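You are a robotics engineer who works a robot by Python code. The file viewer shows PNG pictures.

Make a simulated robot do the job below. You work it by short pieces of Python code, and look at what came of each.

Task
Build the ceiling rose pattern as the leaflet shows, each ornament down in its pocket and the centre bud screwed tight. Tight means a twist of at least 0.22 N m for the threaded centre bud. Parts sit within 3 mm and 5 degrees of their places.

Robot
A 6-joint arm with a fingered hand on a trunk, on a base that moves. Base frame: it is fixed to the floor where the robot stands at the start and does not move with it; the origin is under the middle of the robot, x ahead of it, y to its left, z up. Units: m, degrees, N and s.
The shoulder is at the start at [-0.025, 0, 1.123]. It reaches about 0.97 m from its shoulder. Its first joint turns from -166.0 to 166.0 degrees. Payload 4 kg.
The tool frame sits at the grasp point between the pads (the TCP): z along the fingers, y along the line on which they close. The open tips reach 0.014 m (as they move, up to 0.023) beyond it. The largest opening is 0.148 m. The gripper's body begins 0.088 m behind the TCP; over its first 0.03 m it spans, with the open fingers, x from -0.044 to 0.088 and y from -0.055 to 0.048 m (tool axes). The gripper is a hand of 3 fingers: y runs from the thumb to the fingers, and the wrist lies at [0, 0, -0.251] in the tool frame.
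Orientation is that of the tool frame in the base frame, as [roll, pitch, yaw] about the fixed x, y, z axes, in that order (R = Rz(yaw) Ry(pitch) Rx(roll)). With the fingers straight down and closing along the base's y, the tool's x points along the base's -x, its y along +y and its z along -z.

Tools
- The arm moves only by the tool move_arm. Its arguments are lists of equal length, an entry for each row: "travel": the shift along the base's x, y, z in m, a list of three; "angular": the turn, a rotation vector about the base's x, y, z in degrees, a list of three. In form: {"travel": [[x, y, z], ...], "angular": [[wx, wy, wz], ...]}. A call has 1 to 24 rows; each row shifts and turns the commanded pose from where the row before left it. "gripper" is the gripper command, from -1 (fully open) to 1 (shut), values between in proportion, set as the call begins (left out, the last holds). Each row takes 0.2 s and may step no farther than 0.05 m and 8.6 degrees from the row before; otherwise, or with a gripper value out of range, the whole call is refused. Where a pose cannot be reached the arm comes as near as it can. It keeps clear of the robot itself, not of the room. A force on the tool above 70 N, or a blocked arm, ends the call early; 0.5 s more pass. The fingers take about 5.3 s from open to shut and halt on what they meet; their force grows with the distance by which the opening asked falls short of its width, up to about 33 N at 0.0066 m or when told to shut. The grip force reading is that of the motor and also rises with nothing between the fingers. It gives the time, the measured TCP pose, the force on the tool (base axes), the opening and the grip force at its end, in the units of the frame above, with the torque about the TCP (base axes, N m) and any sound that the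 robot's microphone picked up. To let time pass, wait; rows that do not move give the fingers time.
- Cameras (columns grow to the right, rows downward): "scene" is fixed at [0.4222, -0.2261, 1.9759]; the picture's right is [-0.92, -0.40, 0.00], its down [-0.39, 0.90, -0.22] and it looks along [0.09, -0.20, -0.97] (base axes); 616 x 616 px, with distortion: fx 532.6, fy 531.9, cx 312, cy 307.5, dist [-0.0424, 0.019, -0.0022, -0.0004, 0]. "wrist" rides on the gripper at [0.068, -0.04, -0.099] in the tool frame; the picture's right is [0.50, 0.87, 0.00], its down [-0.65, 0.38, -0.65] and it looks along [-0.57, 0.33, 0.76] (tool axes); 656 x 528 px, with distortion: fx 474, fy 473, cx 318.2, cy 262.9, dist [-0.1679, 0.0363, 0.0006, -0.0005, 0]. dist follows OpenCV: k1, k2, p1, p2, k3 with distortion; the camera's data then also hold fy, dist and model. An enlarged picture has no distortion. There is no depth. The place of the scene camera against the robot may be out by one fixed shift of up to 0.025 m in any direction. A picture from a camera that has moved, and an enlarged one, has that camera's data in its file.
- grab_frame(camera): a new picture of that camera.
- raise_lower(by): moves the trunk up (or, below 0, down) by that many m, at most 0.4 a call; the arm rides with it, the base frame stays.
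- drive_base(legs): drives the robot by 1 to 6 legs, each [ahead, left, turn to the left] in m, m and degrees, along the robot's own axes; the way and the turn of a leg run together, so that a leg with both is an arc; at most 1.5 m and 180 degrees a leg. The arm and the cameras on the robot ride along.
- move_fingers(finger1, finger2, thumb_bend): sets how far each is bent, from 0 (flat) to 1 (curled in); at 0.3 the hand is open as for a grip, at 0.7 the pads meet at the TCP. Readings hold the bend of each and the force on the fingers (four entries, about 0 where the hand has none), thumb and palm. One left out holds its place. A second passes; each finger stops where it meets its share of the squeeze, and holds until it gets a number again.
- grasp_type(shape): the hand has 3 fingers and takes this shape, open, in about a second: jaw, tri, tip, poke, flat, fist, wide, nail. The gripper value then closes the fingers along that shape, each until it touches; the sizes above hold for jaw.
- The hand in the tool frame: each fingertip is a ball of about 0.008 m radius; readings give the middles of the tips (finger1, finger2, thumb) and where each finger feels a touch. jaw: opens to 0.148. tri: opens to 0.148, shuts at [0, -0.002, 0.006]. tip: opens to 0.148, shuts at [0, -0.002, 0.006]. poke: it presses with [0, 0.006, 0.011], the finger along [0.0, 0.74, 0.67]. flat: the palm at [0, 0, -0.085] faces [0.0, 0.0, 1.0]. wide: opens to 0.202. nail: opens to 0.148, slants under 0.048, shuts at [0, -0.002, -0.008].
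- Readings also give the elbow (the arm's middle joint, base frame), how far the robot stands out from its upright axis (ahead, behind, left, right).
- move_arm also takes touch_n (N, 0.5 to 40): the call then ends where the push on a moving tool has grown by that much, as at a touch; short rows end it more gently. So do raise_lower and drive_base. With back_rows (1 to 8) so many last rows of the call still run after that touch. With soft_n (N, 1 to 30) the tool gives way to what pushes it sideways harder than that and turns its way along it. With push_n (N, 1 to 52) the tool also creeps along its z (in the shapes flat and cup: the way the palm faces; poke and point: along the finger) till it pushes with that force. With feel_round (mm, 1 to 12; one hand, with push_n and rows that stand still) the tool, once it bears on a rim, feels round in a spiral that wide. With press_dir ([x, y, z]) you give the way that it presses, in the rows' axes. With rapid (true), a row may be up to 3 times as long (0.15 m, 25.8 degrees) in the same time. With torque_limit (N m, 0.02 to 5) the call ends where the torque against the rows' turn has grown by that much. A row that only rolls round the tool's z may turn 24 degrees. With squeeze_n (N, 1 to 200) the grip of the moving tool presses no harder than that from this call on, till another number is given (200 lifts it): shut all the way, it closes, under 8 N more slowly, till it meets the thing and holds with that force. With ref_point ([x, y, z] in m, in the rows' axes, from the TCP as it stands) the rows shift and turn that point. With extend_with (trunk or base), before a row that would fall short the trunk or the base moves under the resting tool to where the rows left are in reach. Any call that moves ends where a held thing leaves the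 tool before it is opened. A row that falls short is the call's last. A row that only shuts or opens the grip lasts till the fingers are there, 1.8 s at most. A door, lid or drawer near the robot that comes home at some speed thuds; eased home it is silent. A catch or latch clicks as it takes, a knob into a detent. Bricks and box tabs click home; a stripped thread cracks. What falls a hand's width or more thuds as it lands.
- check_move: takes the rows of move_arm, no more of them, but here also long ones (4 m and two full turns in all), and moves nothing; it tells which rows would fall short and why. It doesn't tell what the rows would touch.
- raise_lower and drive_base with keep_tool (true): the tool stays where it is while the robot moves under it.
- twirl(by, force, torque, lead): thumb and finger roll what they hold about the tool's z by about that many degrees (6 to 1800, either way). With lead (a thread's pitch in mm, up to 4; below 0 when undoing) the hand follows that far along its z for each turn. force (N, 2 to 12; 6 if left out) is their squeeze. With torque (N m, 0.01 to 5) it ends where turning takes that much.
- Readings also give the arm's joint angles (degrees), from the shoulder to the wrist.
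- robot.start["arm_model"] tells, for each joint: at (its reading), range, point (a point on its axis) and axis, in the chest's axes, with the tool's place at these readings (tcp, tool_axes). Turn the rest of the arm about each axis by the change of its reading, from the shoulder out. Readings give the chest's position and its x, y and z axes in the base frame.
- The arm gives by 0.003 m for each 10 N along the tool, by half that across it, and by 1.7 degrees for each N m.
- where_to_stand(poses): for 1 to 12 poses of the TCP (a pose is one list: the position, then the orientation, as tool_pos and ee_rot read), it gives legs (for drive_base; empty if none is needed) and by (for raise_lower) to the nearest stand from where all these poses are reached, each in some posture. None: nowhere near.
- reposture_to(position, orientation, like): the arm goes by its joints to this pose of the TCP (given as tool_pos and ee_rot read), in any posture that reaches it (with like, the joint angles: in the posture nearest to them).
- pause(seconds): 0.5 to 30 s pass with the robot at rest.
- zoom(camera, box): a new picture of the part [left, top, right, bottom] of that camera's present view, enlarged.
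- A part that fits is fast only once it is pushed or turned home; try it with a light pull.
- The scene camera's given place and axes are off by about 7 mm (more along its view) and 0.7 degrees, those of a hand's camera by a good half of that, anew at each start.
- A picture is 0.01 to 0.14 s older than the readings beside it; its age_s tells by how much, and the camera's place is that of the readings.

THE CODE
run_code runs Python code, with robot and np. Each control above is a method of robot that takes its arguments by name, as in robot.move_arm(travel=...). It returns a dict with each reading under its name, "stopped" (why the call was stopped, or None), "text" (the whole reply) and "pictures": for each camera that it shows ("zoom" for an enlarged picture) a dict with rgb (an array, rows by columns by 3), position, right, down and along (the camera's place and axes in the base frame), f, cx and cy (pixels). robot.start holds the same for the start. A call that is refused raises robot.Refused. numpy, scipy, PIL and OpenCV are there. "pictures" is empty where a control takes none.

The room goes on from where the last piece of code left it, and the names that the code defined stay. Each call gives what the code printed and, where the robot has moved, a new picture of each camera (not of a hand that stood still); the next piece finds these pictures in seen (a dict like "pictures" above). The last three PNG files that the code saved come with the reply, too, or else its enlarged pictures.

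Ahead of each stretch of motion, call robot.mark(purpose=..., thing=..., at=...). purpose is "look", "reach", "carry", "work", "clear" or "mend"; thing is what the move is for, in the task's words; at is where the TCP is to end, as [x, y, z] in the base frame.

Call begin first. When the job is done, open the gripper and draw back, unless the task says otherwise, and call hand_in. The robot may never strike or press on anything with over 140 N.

Request:
begin()

```text
The code runs in /workdir/runs/start0.
clock: 0.0
tool_pos: [0.097, -0.4113, 1.0806]
ee_rot: [-180.0, -0.1, 180.0]
wrist_force: [0.5, -0.1, -0.7]
torque: [-0.01, 0.0, -0.02]
gripper_width: 0.1479
gripper_force: 0.1
shape: jaw
bend: [0.3, 0.3, 0.3]
finger forces: [0.0, 0.0, 0.1, 0.1, 0.1, 0.1]
fingertips: [[0.0711, 0.0412, 0.0058], [-0.0717, 0.0408, 0.0058], [-0.0004, -0.0823, 0.006]]
joint angles: [77.3, 10.0, 0.0, 109.8, 8.9, 58.8, -171.9]
elbow: [0.0479, -0.1009, 1.4817]
trunk travel left (down, up): [-0.273, 0.044]
robot x, y, heading: [-0.0004, -0.0, 0.3]
stands out: [0.26, 0.279, 0.357, 0.502]
chest position: [-0.0545, -0.0014, 1.1278]
chest axes: [[0.9909, 0.0, -0.1344], [0.0, 1.0, 0.0], [0.1344, 0.0, 0.9909]]
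at 0 s; pictures: scene, wrist
```

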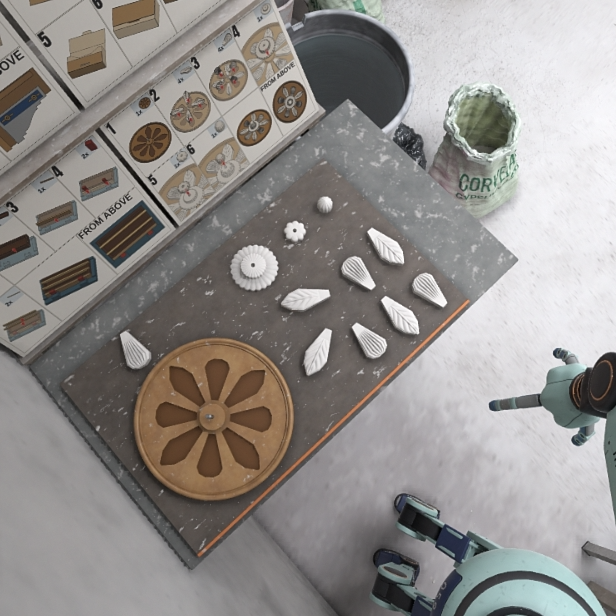

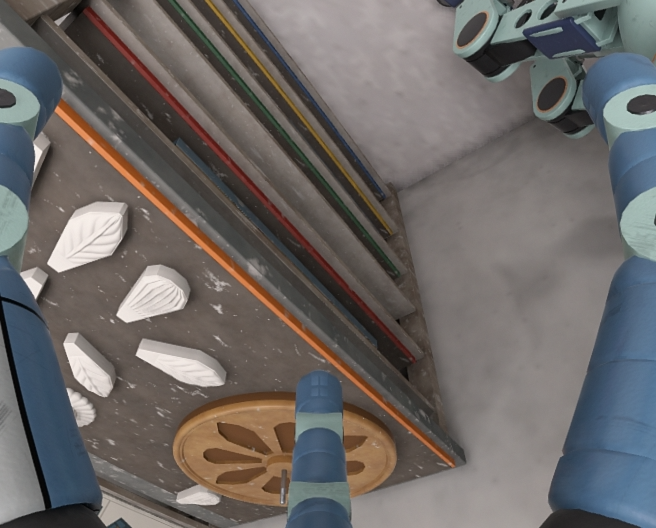

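```python
from PIL import Image
import cv2
print(robot.start.keys())
for k,v in robot.start['pictures'].items():
    print(k,{a:b for a,b in v.items() if a!='rgb'})
print(robot.start['arm_model'])
def Z(cam,box,name):
    r=robot.zoom(camera=cam,box=box); p=r['pictures']['zoom']
    Image.fromarray(p['rgb']).save(name); return p
p=Z('scene',[95,0,335,240],'a.png'); print({a:b for a,b in p.items() if a!='rgb'}, p['rgb'].shape)
p=Z('scene',[100,60,220,180],'b.png')
p=Z('scene',[200,10,320,130],'c.png')
```

```text
dict_keys(['stopped', 'text', 'clock', 'tool_pos', 'ee_rot', 'wrist_force', 'torque', 'gripper_width', 'gripper_force', 'shape', 'bend', 'finger forces', 'fingertips', 'joint angles', 'elbow', 'trunk travel left (down, up)', 'robot x, y, heading', 'stands out', 'chest position', 'chest axes', 'pictures', 'arm_model'])
scene {'position': array([ 0.4222, -0.2261,  1.9759]), 'right': array([-0.9182, -0.3961,  0.    ]), 'down': array([-0.3861,  0.895 , -0.2232]), 'along': array([ 0.0884, -0.2049, -0.9748]), 'f': 532.6, 'cx': 312.0, 'cy': 307.5, 'fy': 531.9, 'dist': array([-0.0424,  0.019 , -0.0022, -0.0004,  0.    ]), 'model': 'radial', 'age_s': 0.082}
wrist {'position': array([ 0.0284, -0.4498,  1.1804]), 'right': array([-5.010e-01,  8.654e-01,  7.000e-04]), 'down': array([0.6548, 0.3786, 0.6541]), 'along': array([ 0.5659,  0.3281, -0.7565]), 'f': 474.0, 'cx': 318.2, 'cy': 262.9, 'fy': 473.0, 'dist': array([-0.1679,  0.0363,  0.0006, -0.0005,  0.    ]), 'model': 'radial', 'age_s': 0.033}
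{'at': [77.35, 10.04, 0.0, 109.8, 8.86, 58.75, -171.87], 'range': [[-164.0, 164.0], [-84.0, 118.0], [0.0, 0.0], [2.0, 147.0], [-164.0, 164.0], [-115.0, 115.0], [-172.0, 172.0]], 'point': [[0.03, 0.0, -0.1675], [0.03, 0.0, 0.0], [0.0343, -0.0191, 0.1106], [0.0525, -0.1002, 0.362], [0.0777, -0.2123, 0.34], [0.1223, -0.4112, 0.223], [0.1318, -0.4112, 0.1537]], 'axis': [[0.0, 0.0, -1.0], [0.9757, 0.2191, 0.0], [0.0, 0.0, 0.0], [0.9757, 0.2191, 0.0], [0.19, -0.8463, -0.4976], [0.9809, 0.1417, 0.1336], [0.1349, 0.0, -0.9909]], 'slides': [False, False, False, False, False, False, False], 'tcp': [0.1561, -0.4112, -0.0254], 'tool_axes': [[-0.9909, -0.0002, -0.1349], [-0.0002, 1.0, -0.0001], [0.1349, 0.0, -0.9909]]}
{'position': array([ 0.4222, -0.2261,  1.9759]), 'right': array([-0.9182, -0.3961,  0.    ]), 'down': array([-0.3861,  0.895 , -0.2232]), 'along': array([ 0.0884, -0.2049, -0.9748]), 'f': 1344.0, 'cx': 556.0, 'cy': 786.3, 'age_s': 0.082} (616, 616, 3)
at 0 s; pictures: a.png, b.png, c.png
```

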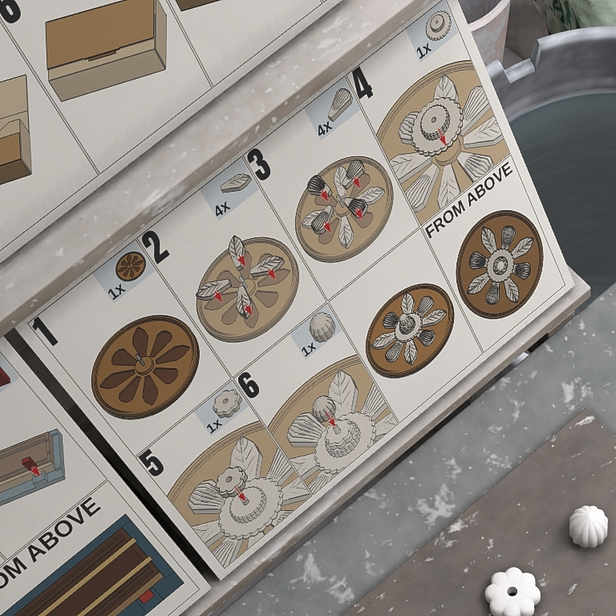

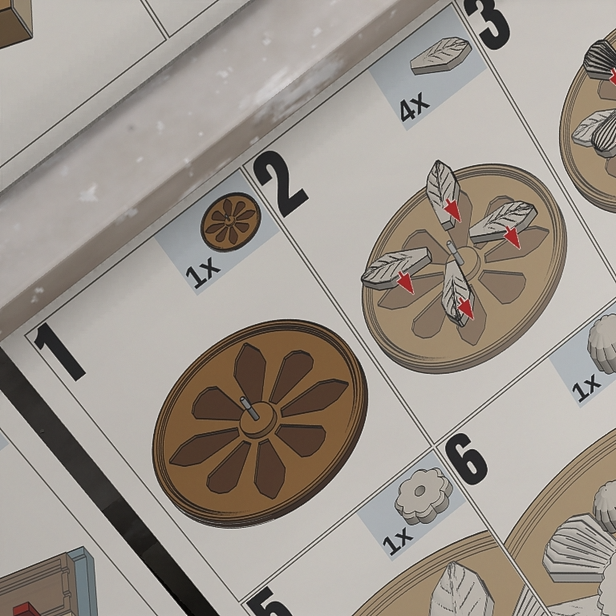

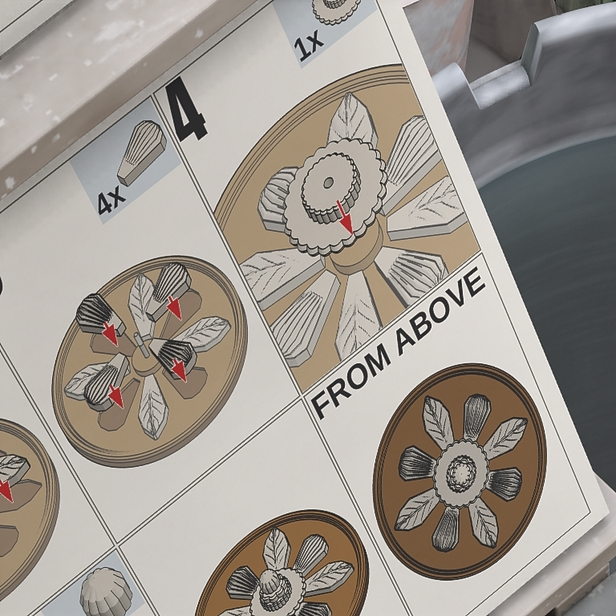

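```python
p=Z('scene',[145,115,255,225],'a.png')
p=Z('scene',[225,65,315,155],'b.png')
p=Z('scene',[115,320,305,510],'c.png')
```

```text
at 0 s; pictures: a.png, b.png, c.png
```

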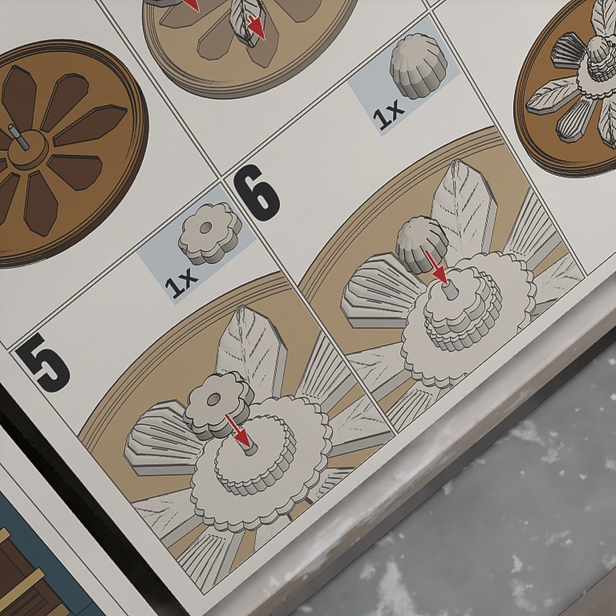

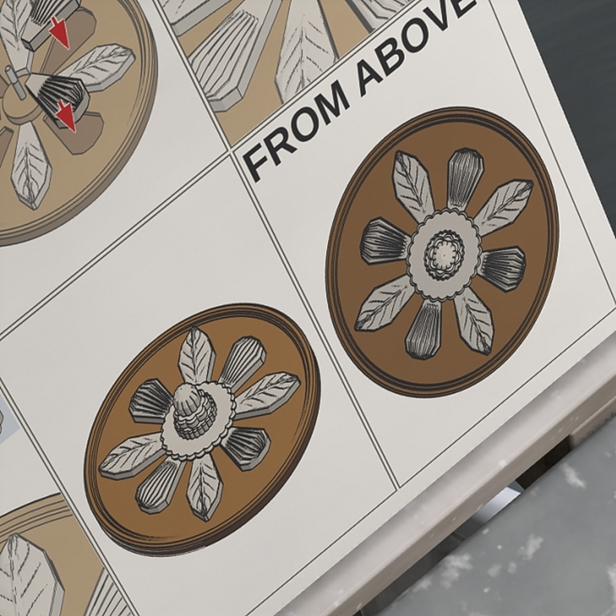

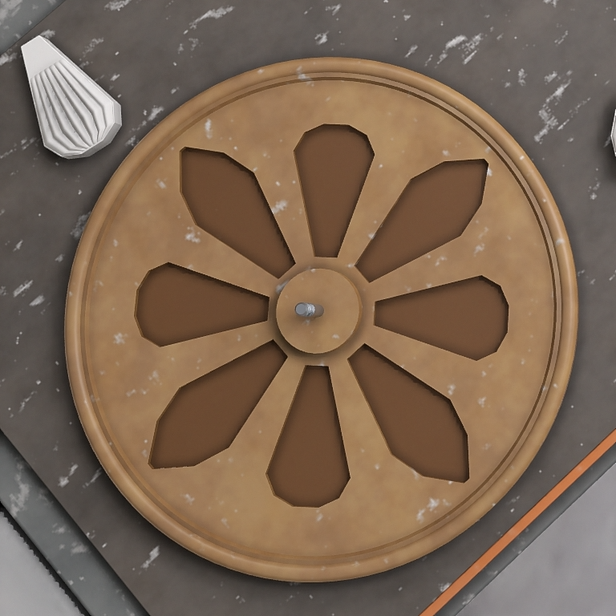

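```python
p=Z('scene',[220,180,345,305],'a.png')
p=Z('scene',[325,215,455,345],'b.png')
p=Z('scene',[270,265,400,395],'c.png')
```

```text
at 0 s; pictures: a.png, b.png, c.png
```

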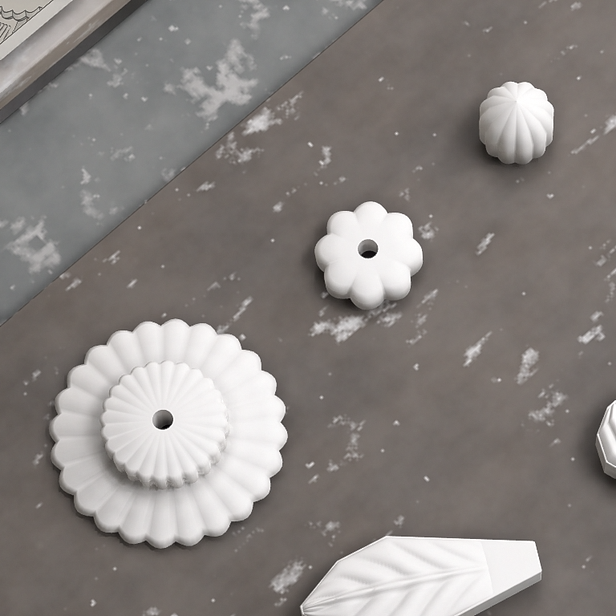

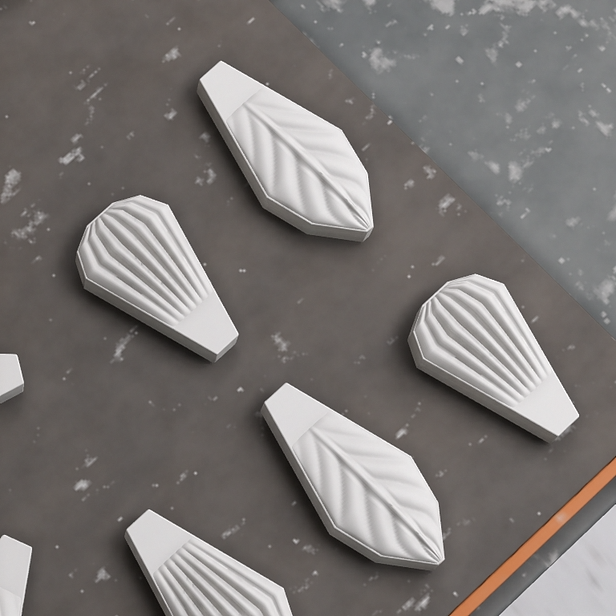

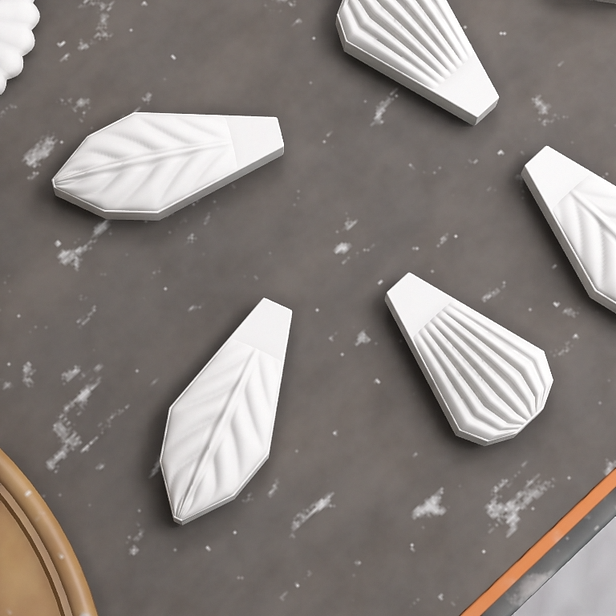

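```python
W0a=Z('wrist',[30,180,250,400],'a.png'); print({a:b for a,b in W0a.items() if a!='rgb'}, W0a['rgb'].shape)
W0b=Z('wrist',[160,360,410,528],'b.png'); print({a:b for a,b in W0b.items() if a!='rgb'}, W0b['rgb'].shape)
S0c=Z('scene',[270,250,430,410],'c.png'); print({a:b for a,b in S0c.items() if a!='rgb'})
```

```text
{'position': array([ 0.0284, -0.4498,  1.1804]), 'right': array([-5.010e-01,  8.654e-01,  7.000e-04]), 'down': array([0.6548, 0.3786, 0.6541]), 'along': array([ 0.5659,  0.3281, -0.7565]), 'f': 1049.0, 'cx': 749.5, 'cy': 197.7, 'age_s': 0.033} (527, 656, 3)
{'position': array([ 0.0284, -0.4498,  1.1804]), 'right': array([-5.010e-01,  8.654e-01,  7.000e-04]), 'down': array([0.6548, 0.3786, 0.6541]), 'along': array([ 0.5659,  0.3281, -0.7565]), 'f': 1158.6, 'cx': 416.7, 'cy': -206.4, 'age_s': 0.033} (527, 656, 3)
{'position': array([ 0.4222, -0.2261,  1.9759]), 'right': array([-0.9182, -0.3961,  0.    ]), 'down': array([-0.3861,  0.895 , -0.2232]), 'along': array([ 0.0884, -0.2049, -0.9748]), 'f': 2039.7, 'cx': 161.6, 'cy': 220.5, 'age_s': 0.082}
at 0 s; pictures: a.png, b.png, c.png
```

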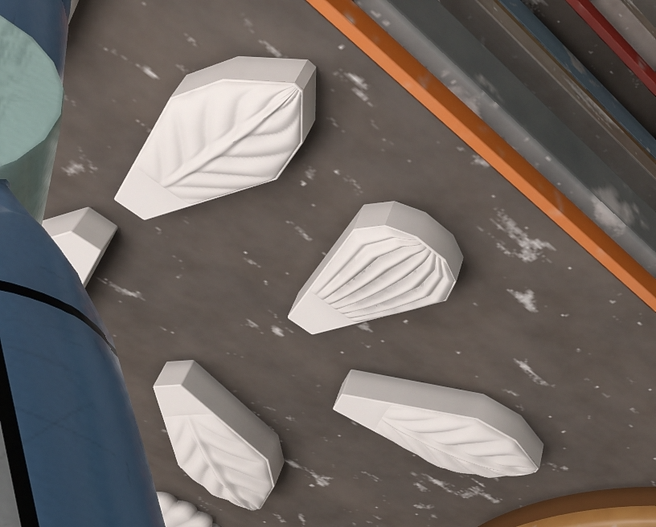

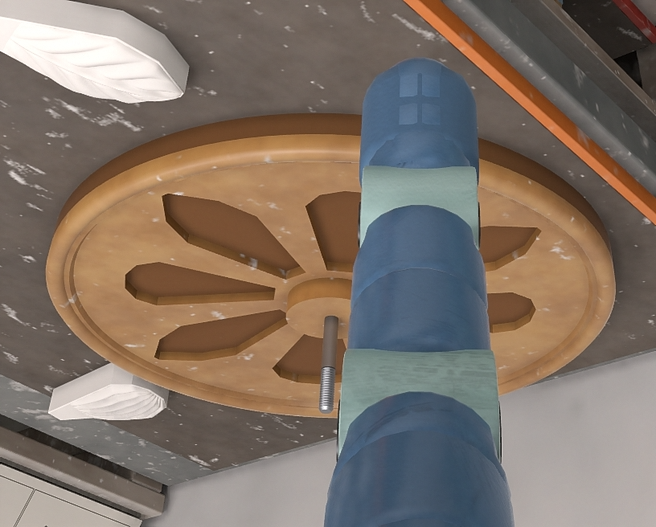

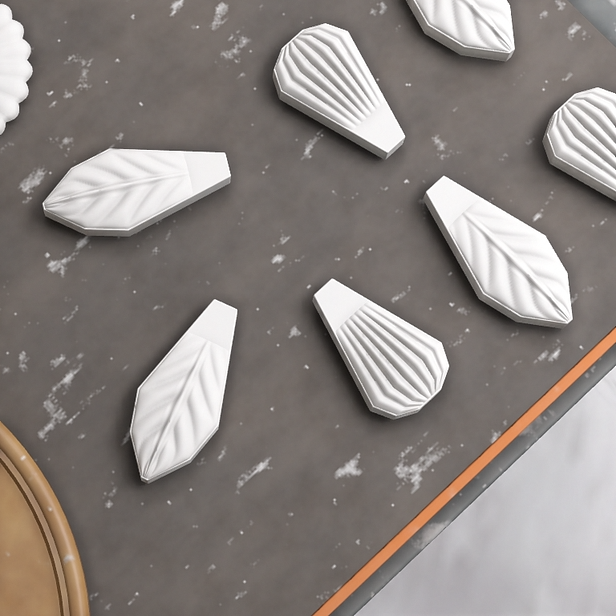

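```python
def ray(p,uv):
    uv=np.asarray(uv,float)
    fx=p['f']; fy=p.get('fy',fx)
    if 'dist' in p and p['dist'] is not None:
        K=np.array([[fx,0,p['cx']],[0,fy,p['cy']],[0,0,1]])
        x,y=cv2.undistortPointsIter(uv.reshape(1,1,2),K,np.array(p['dist'],float),None,None,(3,50,1e-9))[0,0]
    else:
        x=(uv[0]-p['cx'])/fx; y=(uv[1]-p['cy'])/fy
    d=x*np.array(p['right'])+y*np.array(p['down'])+np.array(p['along'])
    return np.array(p['position'],float), d/np.linalg.norm(d)
def tri(obs):
    A=np.zeros((3,3));b=np.zeros(3);R=[]
    for p,uv in obs:
        o,d=ray(p,uv);M=np.eye(3)-np.outer(d,d);A+=M;b+=M@o;R.append((o,M))
    X=np.linalg.solve(A,b)
    return X,[np.linalg.norm(M@(X-o)) for o,M in R]
def onz(p,uv,z):
    o,d=ray(p,uv); return o+d*(z-o[2])/d[2]
def proj(p,X):
    X=np.atleast_2d(X)-p['position']
    c=np.stack([X@p['right'],X@p['down'],X@p['along']],1)
    x=c[:,0]/c[:,2];y=c[:,1]/c[:,2]
    if 'dist' in p and p['dist'] is not None:
        k1,k2,p1,p2,k3=p['dist'];r2=x*x+y*y;s=1+k1*r2+k2*r2**2+k3*r2**3
        x,y=x*s+2*p1*x*y+p2*(r2+2*x*x), y*s+p1*(r2+2*y*y)+2*p2*x*y
    return np.stack([x*p['f']+p['cx'],y*p.get('fy',p['f'])+p['cy']],1)
np.set_printoptions(precision=4,suppress=True,linewidth=160)
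for s,w in [((445,177),(115,199)),((424,193),(144,219)),((333,279),(289,316)),((313,294),(312,334)),((214,299),(333,408)),((238,308),(340,395)),((226,153),(153,386)),((231,177),(182,386))]:
    print(tri([(S0c,s),(W0a,w)]))
S=robot.start['pictures']['scene']
```

```text
(array([ 0.3868, -0.5367,  0.8708]), [np.float64(0.006936587742734127), np.float64(0.006936587742734242)])
(array([ 0.394 , -0.5247,  0.8692]), [np.float64(0.006267090319103182), np.float64(0.006267090319103101)])
(array([ 0.4215, -0.4596,  0.8701]), [np.float64(0.005899585460846889), np.float64(0.005899585460846673)])
(array([ 0.4283, -0.4477,  0.8699]), [np.float64(0.0057184405843021015), np.float64(0.005718440584302229)])
(array([ 0.4774, -0.4245,  0.8685]), [np.float64(0.005051764289286505), np.float64(0.005051764289286553)])
(array([ 0.4632, -0.4246,  0.8706]), [np.float64(0.005137928918452031), np.float64(0.00513792891845204)])
(array([ 0.5043, -0.5028,  0.8679]), [np.float64(0.006047539516934834), np.float64(0.006047539516934965)])
(array([ 0.4962, -0.4909,  0.8688]), [np.float64(0.0060306712205388125), np.float64(0.006030671220538852)])
at 0 s; pictures: none, as the robot has not moved
```

```python
def ortho(p,z,x0,x1,y0,y1,res):
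    # image: right = -y , up = +x  (as seen from above by robot facing +x)
    ys=np.arange(y1,y0,-res); xs=np.arange(x1,x0,-res)
    Y,X=np.meshgrid(ys,xs)
    P=np.stack([X.ravel(),Y.ravel(),np.full(X.size,z)],1)
    uv=proj(p,P).astype(np.float32)
    return cv2.remap(p['rgb'],uv[:,0].reshape(X.shape),uv[:,1].reshape(X.shape),cv2.INTER_CUBIC)
im=ortho(S,0.87,-0.1,1.0,-1.0,0.2,0.0012)
for x in np.arange(0,1.0,0.1):
    r=int((1.0-x)/0.0012); cv2.line(im,(0,r),(im.shape[1],r),(255,255,0),1); cv2.putText(im,'%.1f'%x,(0,r),0,0.5,(255,0,0),1)
for y in np.arange(-0.9,0.2,0.1):
    c=int((0.2-y)/0.0012); cv2.line(im,(c,0),(c,im.shape[0]),(255,255,0),1); cv2.putText(im,'%.1f'%y,(c,15),0,0.5,(255,0,0),1)
Image.fromarray(im).save('a.png')
for n,uv in dict(plate=(213,417),ros=(254,266),fl=(294,231),bud=(325,204),L1=(385,246),L2=(400,316),L3=(305,299),L4=(318,352),S1=(357,272),S2=(429,289),S3=(369,341),S4=(135,350)).items():
    print(n,onz(S,uv,0.87))
```

```text
plate [ 0.617  -0.1675  0.87  ]
ros [ 0.6746 -0.4936  0.87  ]
fl [ 0.6274 -0.6018  0.87  ]
bud [ 0.5898 -0.6878  0.87  ]
L1 [ 0.4304 -0.6488  0.87  ]
L2 [ 0.3434 -0.5155  0.87  ]
L3 [ 0.5436 -0.4698  0.87  ]
L4 [ 0.4731 -0.3757  0.87  ]
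S1 [ 0.4643 -0.5695  0.87  ]
S2 [ 0.3075 -0.5957  0.87  ]
S3 [ 0.3838 -0.4396  0.87  ]
S4 [ 0.8275 -0.2267  0.87  ]
at 0 s; pictures: a.png
```

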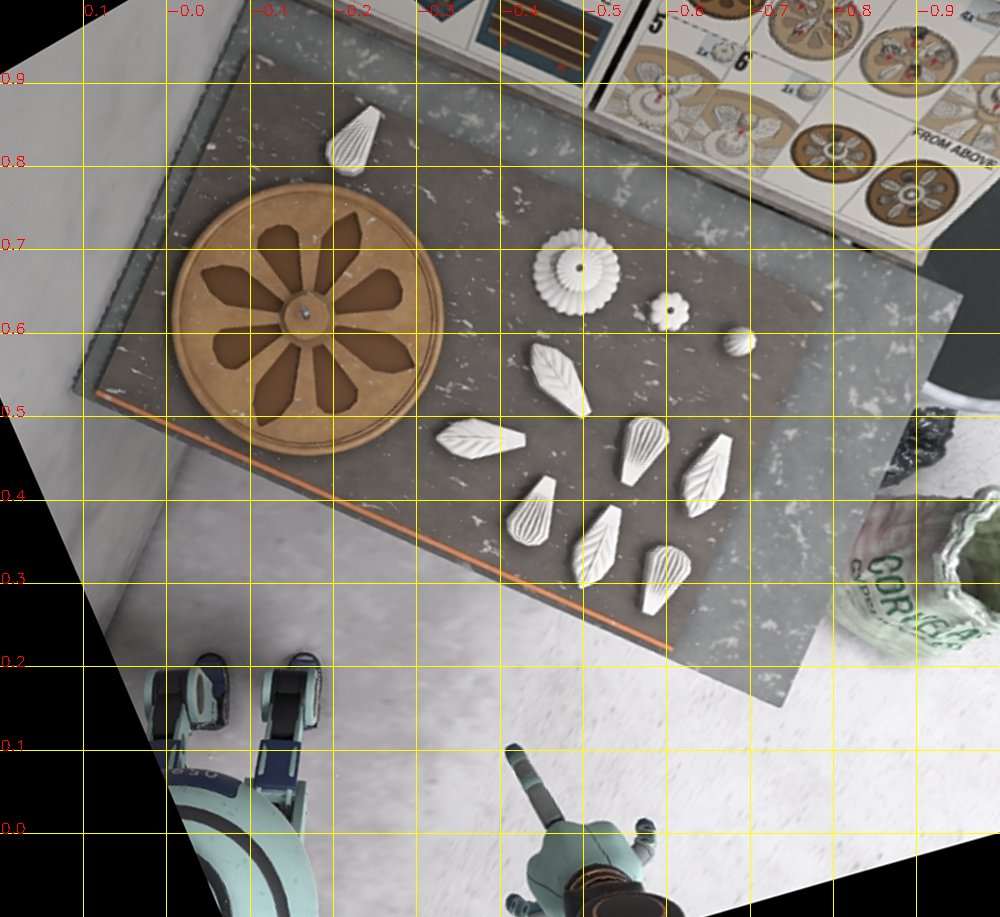

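```python
pts={n:onz(S,uv,0.87) for n,uv in dict(plate=(213,417),ros=(254,266),fl=(294,231),bud=(325,204),L1=(385,246),L2=(400,316),L3=(305,299),L4=(318,352),S1=(357,272),S2=(429,289),S3=(369,341),S4=(135,350)).items()}
def wts(names,extra=[]):
    poses=[list(map(float,pts[n]))+[180,0,180] for n in names]+extra
    r=robot.where_to_stand(poses=poses); print(names,r['text'])
wts(list(pts))
wts([n for n in pts if n!='S4'])
wts([n for n in pts if n not in('S4','bud')])
wts([n for n in pts if n not in('bud','fl')])
wts(['L1','L2','L3','L4','plate'],[[0.71,-0.21,0.88,180,0,180]])
wts(['S4']);wts(['bud'])
r=robot.check_move(travel=[[0.376,0.036,-0.2]],angular=[[0,0,0]]);print(r['text'])
r=robot.check_move(travel=[[0.376,0.036,-0.2]],angular=[[0,0,-60]]);print(r['text'])
```

```text
['plate', 'ros', 'fl', 'bud', 'L1', 'L2', 'L3', 'L4', 'S1', 'S2', 'S3', 'S4'] legs: None
by: None
['plate', 'ros', 'fl', 'bud', 'L1', 'L2', 'L3', 'L4', 'S1', 'S2', 'S3'] legs: [[0.075, -0.225, 0.0], [0.0, 0.0, 60.0]]
by: 0.0
['plate', 'ros', 'fl', 'L1', 'L2', 'L3', 'L4', 'S1', 'S2', 'S3'] legs: [[0.075, -0.225, 0.0], [0.0, 0.0, 15.0]]
by: 0.0
['plate', 'ros', 'L1', 'L2', 'L3', 'L4', 'S1', 'S2', 'S3', 'S4'] legs: None
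by: None
['L1', 'L2', 'L3', 'L4', 'plate'] legs: [[0.15, -0.075, 0.0]]
by: 0.0
['S4'] legs: None
by: None
['bud'] legs: [[0.0, -0.45, 0.0]]
by: 0.0
every row is in reach
fingertips at the last pose, as now bent (base frame): [[0.402, -0.334, 0.875], [0.544, -0.334, 0.875], [0.473, -0.457, 0.875]]
every row is in reach
fingertips at the last pose, as now bent (base frame): [[0.473, -0.293, 0.875], [0.544, -0.416, 0.875], [0.402, -0.416, 0.875]]
at 0 s; pictures: scene, wrist
```

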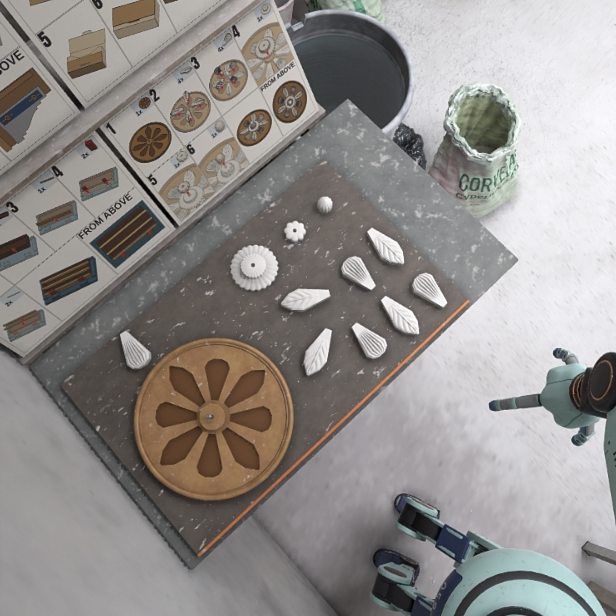

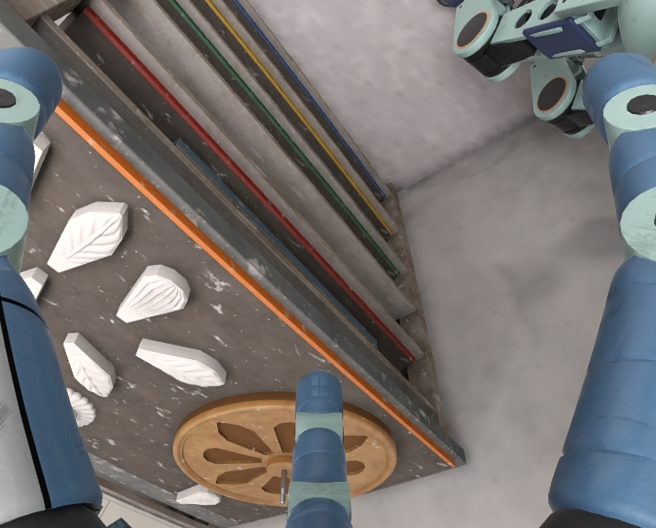

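```python
from scipy.spatial.transform import Rotation as Rot
p0=np.array(robot.start['tool_pos'])
for d in [0.66,0.68,0.70,0.72,0.74,0.78]:
    T=np.array([-0.025+d*np.cos(-0.3),d*np.sin(-0.3),0.865])
    r=robot.check_move(travel=[(T-p0).tolist()],angular=[[0,0,0]]);print(d,r['text'])
p=Z('scene',[360,420,616,616],'a.png')
p=Z('wrist',[330,0,656,260],'b.png')
p=Z('wrist',[0,0,480,480],'c.png')
```

```text
0.66 every row is in reach
fingertips at the last pose, as now bent (base frame): [[0.534, -0.154, 0.859], [0.676, -0.154, 0.86], [0.605, -0.277, 0.86]]
0.68 every row is in reach
fingertips at the last pose, as now bent (base frame): [[0.553, -0.16, 0.859], [0.695, -0.16, 0.86], [0.624, -0.283, 0.86]]
0.7 every row is in reach
fingertips at the last pose, as now bent (base frame): [[0.572, -0.166, 0.859], [0.714, -0.166, 0.86], [0.643, -0.289, 0.86]]
0.72 every row is in reach
fingertips at the last pose, as now bent (base frame): [[0.591, -0.172, 0.859], [0.733, -0.172, 0.86], [0.662, -0.295, 0.86]]
0.74 would fall short: row 1 (row 1: the arm is stretched; short by 0.017 m and 0.0 degrees; no clear posture reaches the last pose from here; it does with the base 0.1 m ahead and 0.0 to the left; it does with the tool turned by [0.0, -30.0, 0.0] degrees about the base axes; with extend_with the robot looks for a place from which the rows are in reach)
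fingertips at the last pose, as now bent (base frame): [[0.61, -0.178, 0.859], [0.752, -0.178, 0.86], [0.681, -0.301, 0.86]]
0.78 would fall short: row 1 (row 1: the arm is stretched; short by 0.071 m and 0.0 degrees; no clear posture reaches the last pose from here; it does with the base 0.2 m ahead and 0.0 to the left; it does with the tool turned by [0.0, -30.0, 0.0] degrees about the base axes; with extend_with the robot looks for a place from which the rows are in reach)
fingertips at the last pose, as now bent (base frame): [[0.649, -0.189, 0.859], [0.791, -0.189, 0.86], [0.72, -0.312, 0.86]]
at 0 s; pictures: scene, wrist, a.png, b.png, c.png
```

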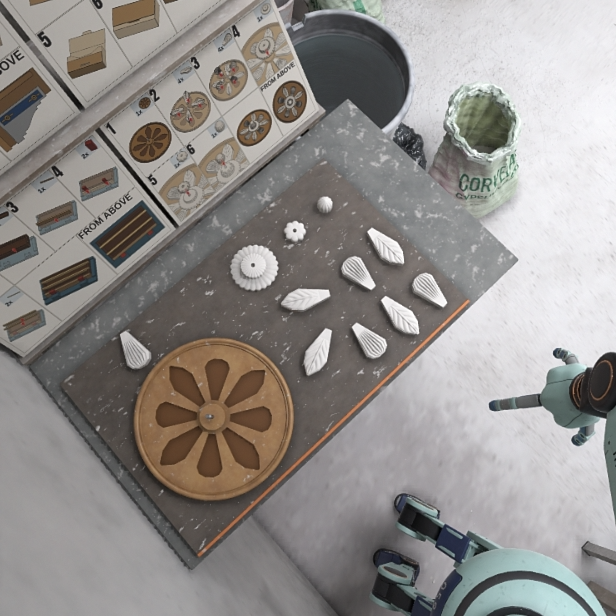

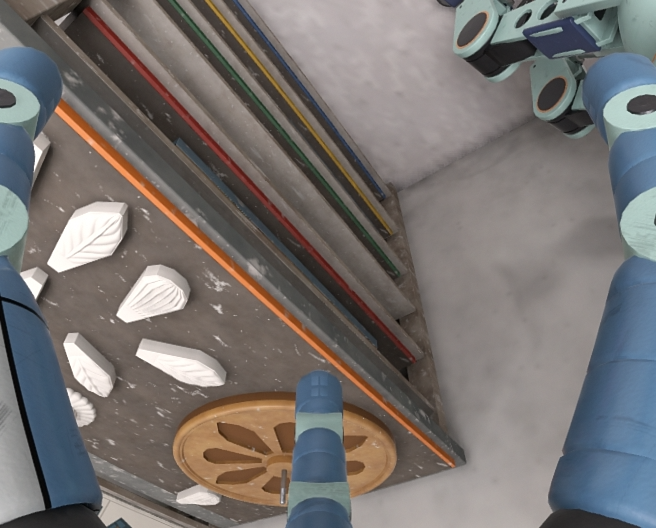

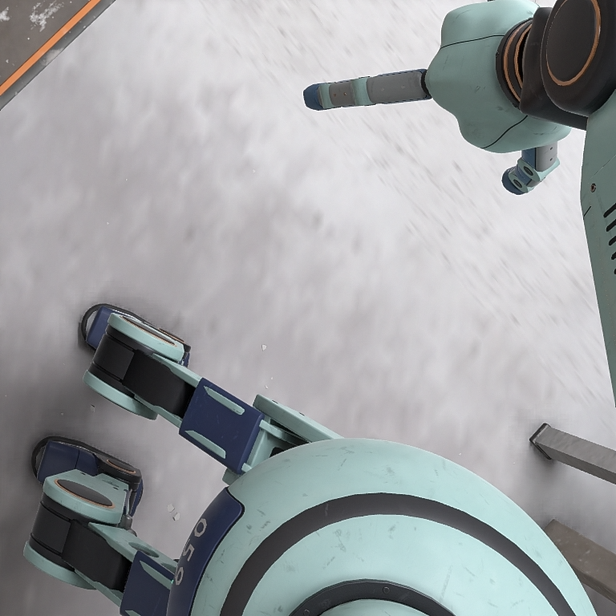

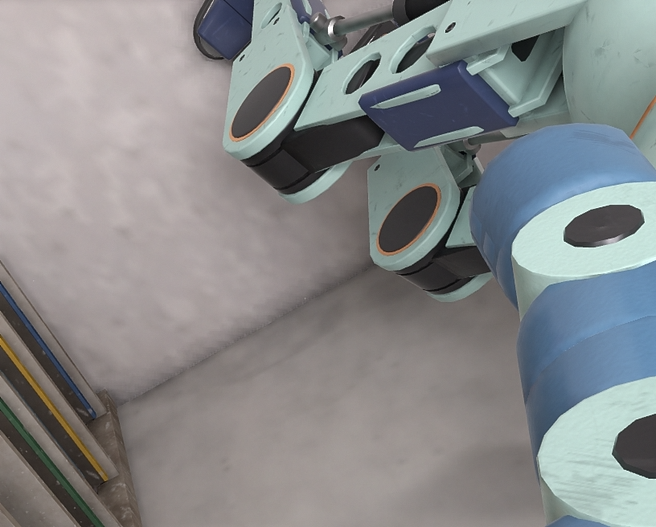

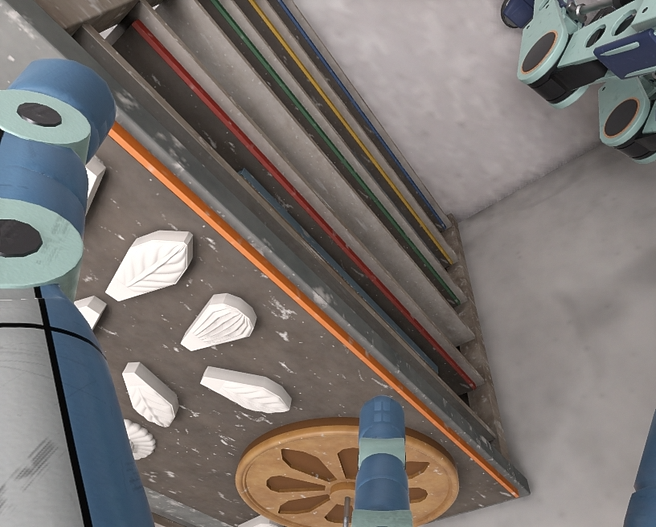

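```python
W0=robot.start['pictures']['wrist']
nA=np.array([0.912,-0.41,0]);nB=np.array([0.41,0.912,0])
def ab(X): return np.array([X@nA,X@nB,X[2]])
for uv in [(397,189),(450,160),(520,124)]: print('wall',ab(onz(W0,uv,0)))
for uv in [(390,183),(330,105),(260,12)]: print('cab foot',ab(onz(W0,uv,0)),ab(onz(W0,uv,0.08)))
for uv in [(465,462),(300,310),(100,125)]: print('edge',ab(onz(W0,uv,0.85)))
for uv in [(255,515),(300,570),(335,612)]: print('wall S',ab(onz(S,uv,0)))
for uv in [(192,568),(518,260),(348,100)]: print('edge S',ab(onz(S,uv,0.85)))
for uv in [(585,545),(595,600)]: print('stool S',onz(S,uv,0.0))
for P in [[0.81,-0.22],[0.80,-0.22],[0.79,-0.22],[0.77,-0.22]]:
    print(P,robot.where_to_stand(poses=[P+[0.87,180,0,180]])['text'])
for P in [[0.63,-0.6],[0.67,-0.49],[0.70,-0.5],[0.73,-0.52]]:
    print(P,robot.where_to_stand(poses=[P+[0.87,180,0,180]])['text'])
```

```text
wall [0.4516 0.3326 0.    ]
wall [0.279  0.3353 0.    ]
wall [0.0655 0.3444 0.    ]
cab foot [0.458 0.303 0.   ] [0.4412 0.2555 0.08  ]
cab foot [0.464  0.0078 0.    ] [ 0.4468 -0.0198  0.08  ]
cab foot [ 0.4618 -0.2806  0.    ] [ 0.4448 -0.2886  0.08  ]
edge [0.4314 0.3026 0.85  ]
edge [ 0.4287 -0.1261  0.85  ]
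edge [ 0.4308 -0.3781  0.85  ]
wall S [0.3928 0.3164 0.    ]
wall S [0.1513 0.3216 0.    ]
wall S [-0.0292  0.3242  0.    ]
edge S [0.4377 0.3242 0.85  ]
edge S [ 0.4379 -0.6188  0.85  ]
edge S [ 0.9856 -0.6147  0.85  ]
stool S [-0.619  -0.2329  0.    ]
stool S [-0.7055 -0.0749  0.    ]
[0.81, -0.22] legs: [[0.15, -0.075, 0.0], [0.0, 0.0, 60.0]]
by: 0.0
[0.8, -0.22] legs: [[0.15, -0.075, 0.0], [0.0, 0.0, 30.0]]
by: 0.0
[0.79, -0.22] legs: [[0.15, -0.075, 0.0]]
by: 0.0
[0.77, -0.22] legs: [[0.15, -0.075, 0.0]]
by: 0.0
[0.63, -0.6] legs: [[0.0, -0.45, 0.0]]
by: 0.0
[0.67, -0.49] legs: [[0.075, -0.225, 0.0]]
by: 0.0
[0.7, -0.5] legs: [[0.075, -0.225, 0.0], [0.0, 0.0, 60.0]]
by: 0.0
[0.73, -0.52] legs: None
by: None
at 0 s; pictures: scene, wrist
```

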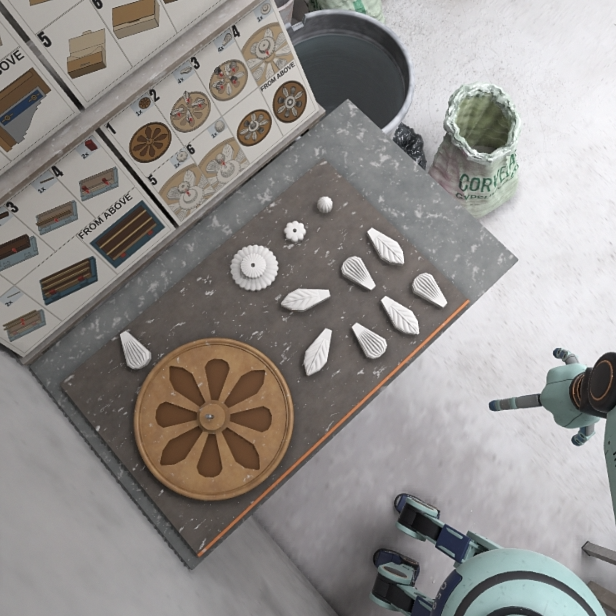

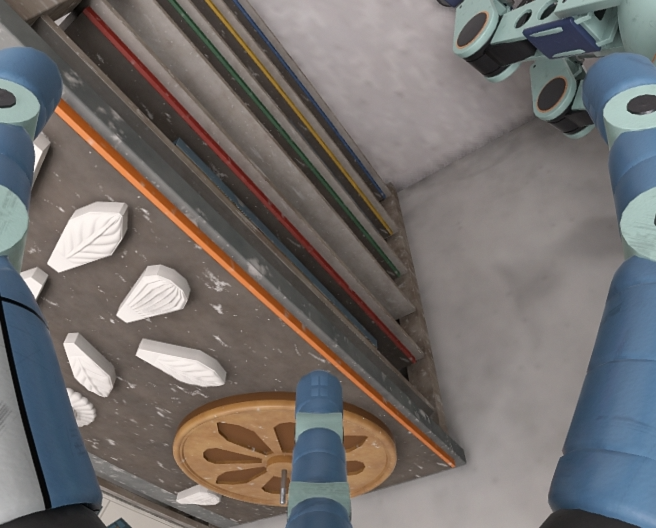

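```python
import time
def mosaic(cam,boxes,F):
    ps=[robot.zoom(camera=cam,box=list(map(int,b)))['pictures']['zoom'] for b in boxes]
    xs=[];ys=[]
    for p in ps:
        h,w=p['rgb'].shape[:2]
        xs+=[(0-p['cx'])/p['f'],(w-1-p['cx'])/p['f']];ys+=[(0-p['cy'])/p['f'],(h-1-p['cy'])/p['f']]
    cx=-min(xs)*F;cy=-min(ys)*F;Wd=int((max(xs)-min(xs))*F)+1;H=int((max(ys)-min(ys))*F)+1
    acc=np.zeros((H,Wd,3),np.float32);wt=np.zeros((H,Wd),np.float32)
    for p in ps:
        h,w=p['rgb'].shape[:2];s=F/p['f']
        M=np.array([[s,0,cx-s*p['cx']],[0,s,cy-s*p['cy']]])
        wx=np.minimum(np.arange(w),np.arange(w)[::-1]);wy=np.minimum(np.arange(h),np.arange(h)[::-1])
        m=np.clip(np.minimum.outer(wy,wx)-1,0,30).astype(np.float32)
        mm=cv2.warpAffine(m,M,(Wd,H))
        acc+=cv2.warpAffine(p['rgb'].astype(np.float32),M,(Wd,H),flags=cv2.INTER_CUBIC)*mm[...,None];wt+=mm
    rgb=np.clip(acc/np.maximum(wt,1e-6)[...,None],0,255).astype(np.uint8)
    q={k:np.array(ps[0][k]) for k in('position','right','down','along')};q.update(rgb=rgb,f=F,cx=cx,cy=cy)
    return q
t=time.time()
boxes=[[x,y,x+110,y+110] for x in range(70,470,96) for y in range(150,540,96) if y+110<=616]+[[x,500,x+110,610] for x in(130,226)]
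SM=mosaic('scene',boxes,2900.)
print(SM['rgb'].shape,time.time()-t,len(boxes))
Image.fromarray(SM['rgb']).save('SM_full.jpg',quality=95)
Image.fromarray(cv2.resize(SM['rgb'],None,fx=.4,fy=.4,interpolation=cv2.INTER_AREA)).save('a.png')
print(tri([(S,(403,512)),(W0,(490,72))]),tri([(S,(377,587)),(W0,(568,128))]))
for uv in [(470,570),(500,548),(540,553),(580,580),(600,610),(445,600)]: print(onz(S,uv,0.78))
```

```text
(2550, 2738, 3) 16.85915970802307 22
(array([ 0.1017, -0.1146,  0.4695]), [np.float64(0.010122395725431946), np.float64(0.01012239572543193)]) (array([0.0957, 0.0884, 0.4431]), [np.float64(0.00283249560145035), np.float64(0.002832495601450365)])
[ 0.002  -0.0888  0.78  ]
[-0.0418 -0.1545  0.78  ]
[-0.1239 -0.1779  0.78  ]
[-0.2193 -0.1597  0.78  ]
[-0.2758 -0.1202  0.78  ]
[ 0.0298 -0.0136  0.78  ]
at 0 s; pictures: a.png
```

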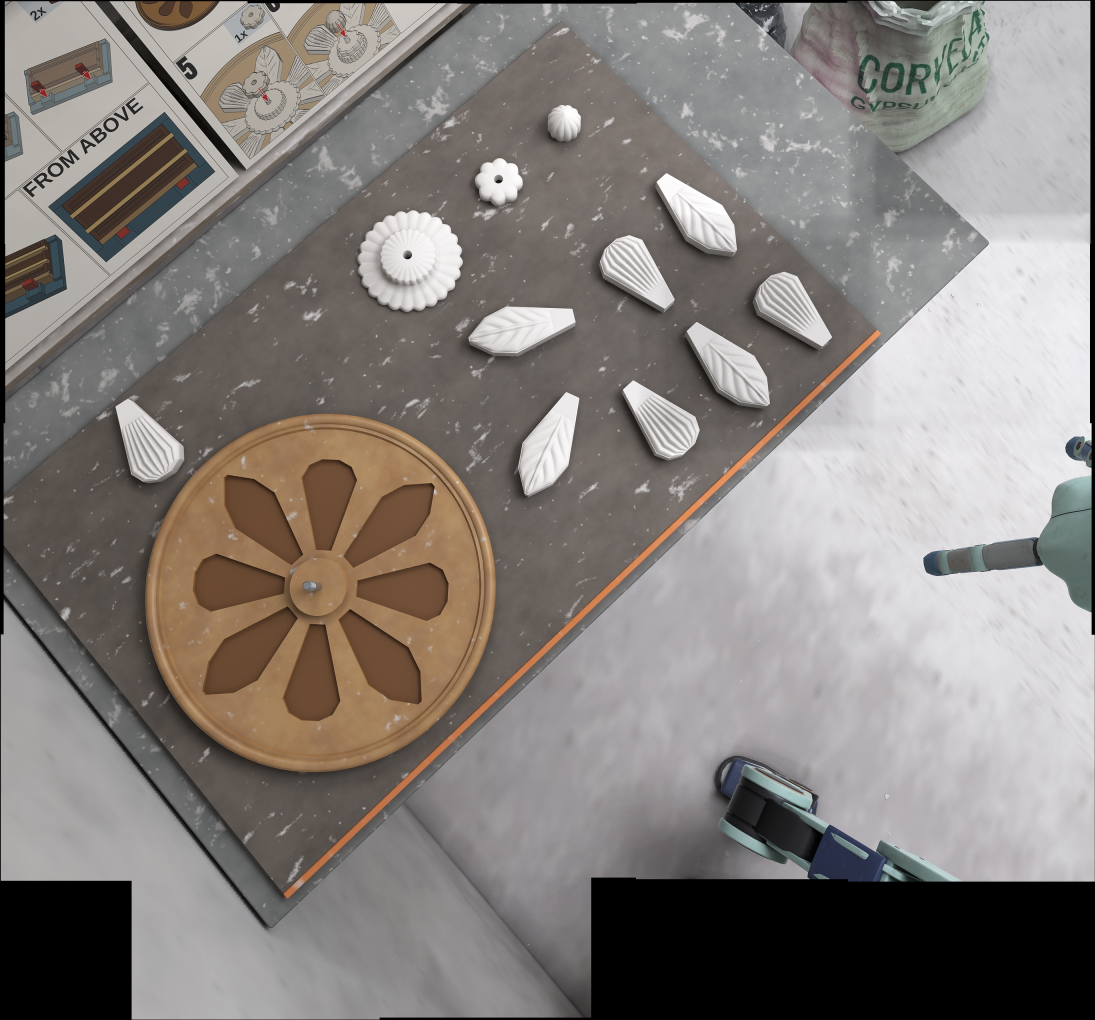

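```python
def wmosaic(n=3):
    w=656/n;h=528/n;bx=[]
    for i in range(n):
        for j in range(n):
            l=np.clip(i*w-10,0,656-w-20);t=np.clip(j*h-8,0,528-h-16)
            bx.append([l,t,l+w+20,t+h+16])
    return mosaic('wrist',bx,420.*n)
views=[]
def keep(r,name,n=3):
    m=wmosaic(n); m['tool_pos']=np.array(r['tool_pos']); m['ee_rot']=np.array(r['ee_rot']); m['name']=name; m['tips']=np.array(r['fingertips'])
    views.append(m); return m
keep(robot.start,'start')
robot.mark(purpose='reach',thing='leaf ornament (step up to the table)',at=[0.06,-0.61,1.08])
r=robot.drive_base(legs=[[0.176,-0.166,-24.0]])
print(r['text'])
```

```text
clock: 2.2
tool_pos: [0.0461, -0.6134, 1.0816]
ee_rot: [-179.9, 0.1, 155.1]
wrist_force: [-0.8, 0.6, 0.8]
torque: [-0.02, 0.0, -0.02]
gripper_width: 0.1479
gripper_force: 0.0
shape: jaw
bend: [0.3, 0.3, 0.3]
finger forces: [0.0, 0.0, 0.0, 0.0, 0.1, 0.0]
fingertips: [[0.0711, 0.0412, 0.0058], [-0.0717, 0.0408, 0.0058], [-0.0004, -0.0823, 0.006]]
joint angles: [77.4, 10.0, 0.0, 109.8, 8.9, 58.8, -171.9]
elbow: [0.1315, -0.3103, 1.4787]
trunk travel left (down, up): [-0.273, 0.044]
robot x, y, heading: [0.1328, -0.1974, -25.0]
stands out: [0.26, 0.28, 0.358, 0.501]
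chest position: [0.0821, -0.1765, 1.1269]
chest axes: [[0.8985, -0.418, -0.1339], [0.4218, 0.9067, -0.0006], [0.1217, -0.056, 0.991]]
at 2 s; pictures: scene, wrist, 071_zoom.png, 072_zoom.png, 073_zoom.png
```

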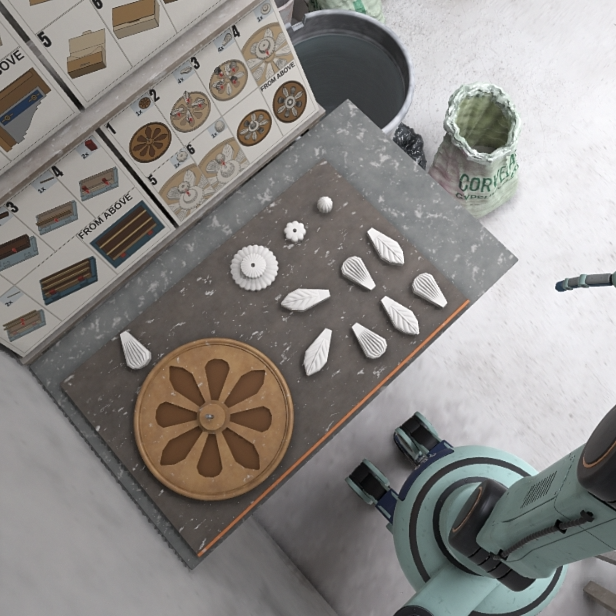

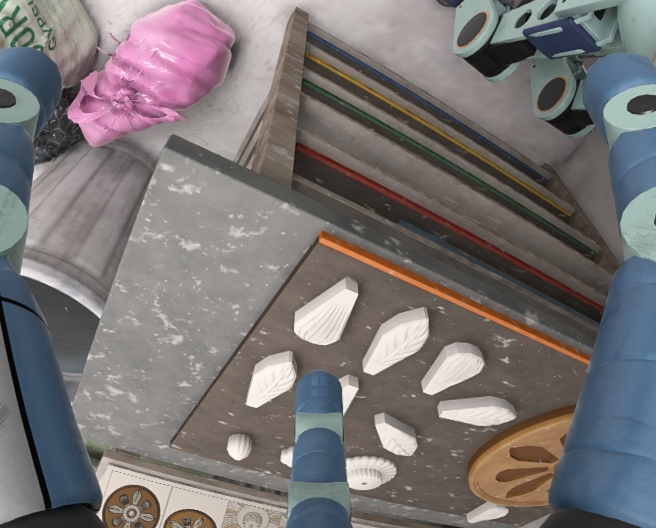

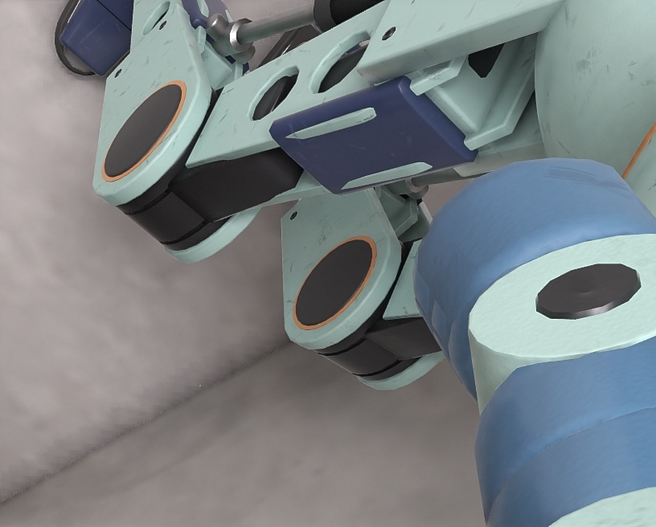

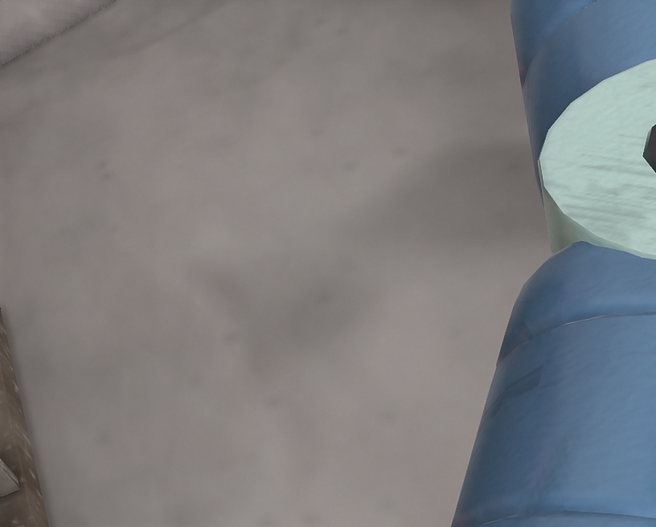

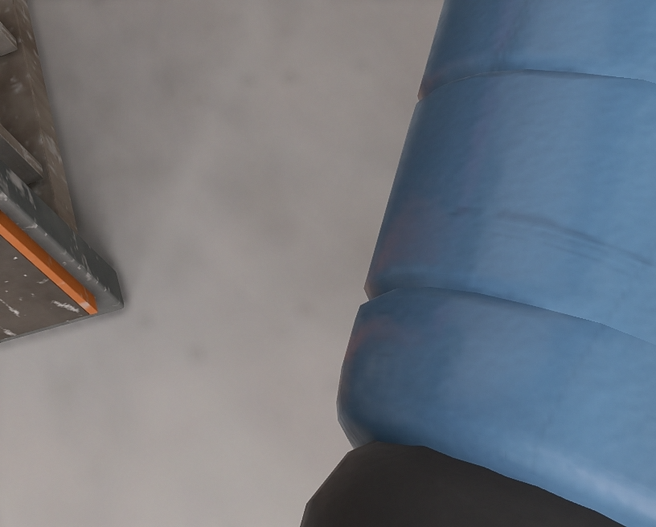

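```python
keep(r,'stand'); last=r
def toolR(r): return Rot.from_euler('xyz',r['ee_rot'],degrees=True)
R0=Rot.from_euler('xyz',[180,0,180],degrees=True)
def Rpsi(psi): return Rot.from_euler('z',psi,degrees=True)*R0
p0=np.array(r['tool_pos'])
for n,T,psi in [('S4',[0.81,-0.22,0.87],-112),('S4',[0.81,-0.22,0.95],-112),('bud',[0.59,-0.69,0.87],-60),('bud',[0.59,-0.69,0.97],-60),('L2',[0.33,-0.51,0.87],-201)]:
    q=robot.check_move(travel=[(np.array(T)-p0).tolist()],angular=[[0,0,psi+25]]);print(n,q['text'].split('\n')[0])
def patch(p,c,ang,z,w,h,res):
    # local frame: u along ang (to the right), v 90deg ccw (up)
    u=(np.arange(int(w/res))-int(w/res)/2+.5)*res; v=-(np.arange(int(h/res))-int(h/res)/2+.5)*res
    U,V=np.meshgrid(u,v);a=np.radians(ang)
    X=c[0]+U*np.cos(a)-V*np.sin(a);Y=c[1]+U*np.sin(a)+V*np.cos(a)
    P=np.stack([X.ravel(),Y.ravel(),np.full(X.size,z)],1)
    uv=proj(p,P).astype(np.float32)
    uv[(P-p['position'])@p['along']<0.02]=-100
    return cv2.remap(p['rgb'],uv[:,0].reshape(X.shape),uv[:,1].reshape(X.shape),cv2.INTER_CUBIC)
def save(im,n): Image.fromarray(im).save(n)
save(np.vstack([patch(SM,pts[n],a,0.87,0.13,0.07,0.000125) for n,a in [('L4',89),('S3',158)]]),'a.png')
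save(patch(SM,pts['plate'],-27.5,0.87,0.34,0.34,0.0003),'b.png')
save(np.hstack([patch(p,[0.45,-0.5],-114,0.853,0.4,0.4,0.0007) for p in [SM]+views]),'c.png')
```

```text
S4 every row is in reach
S4 every row is in reach
bud every row is in reach
bud every row is in reach
L2 every row is in reach
at 2 s; pictures: scene, wrist, a.png, b.png, c.png
```

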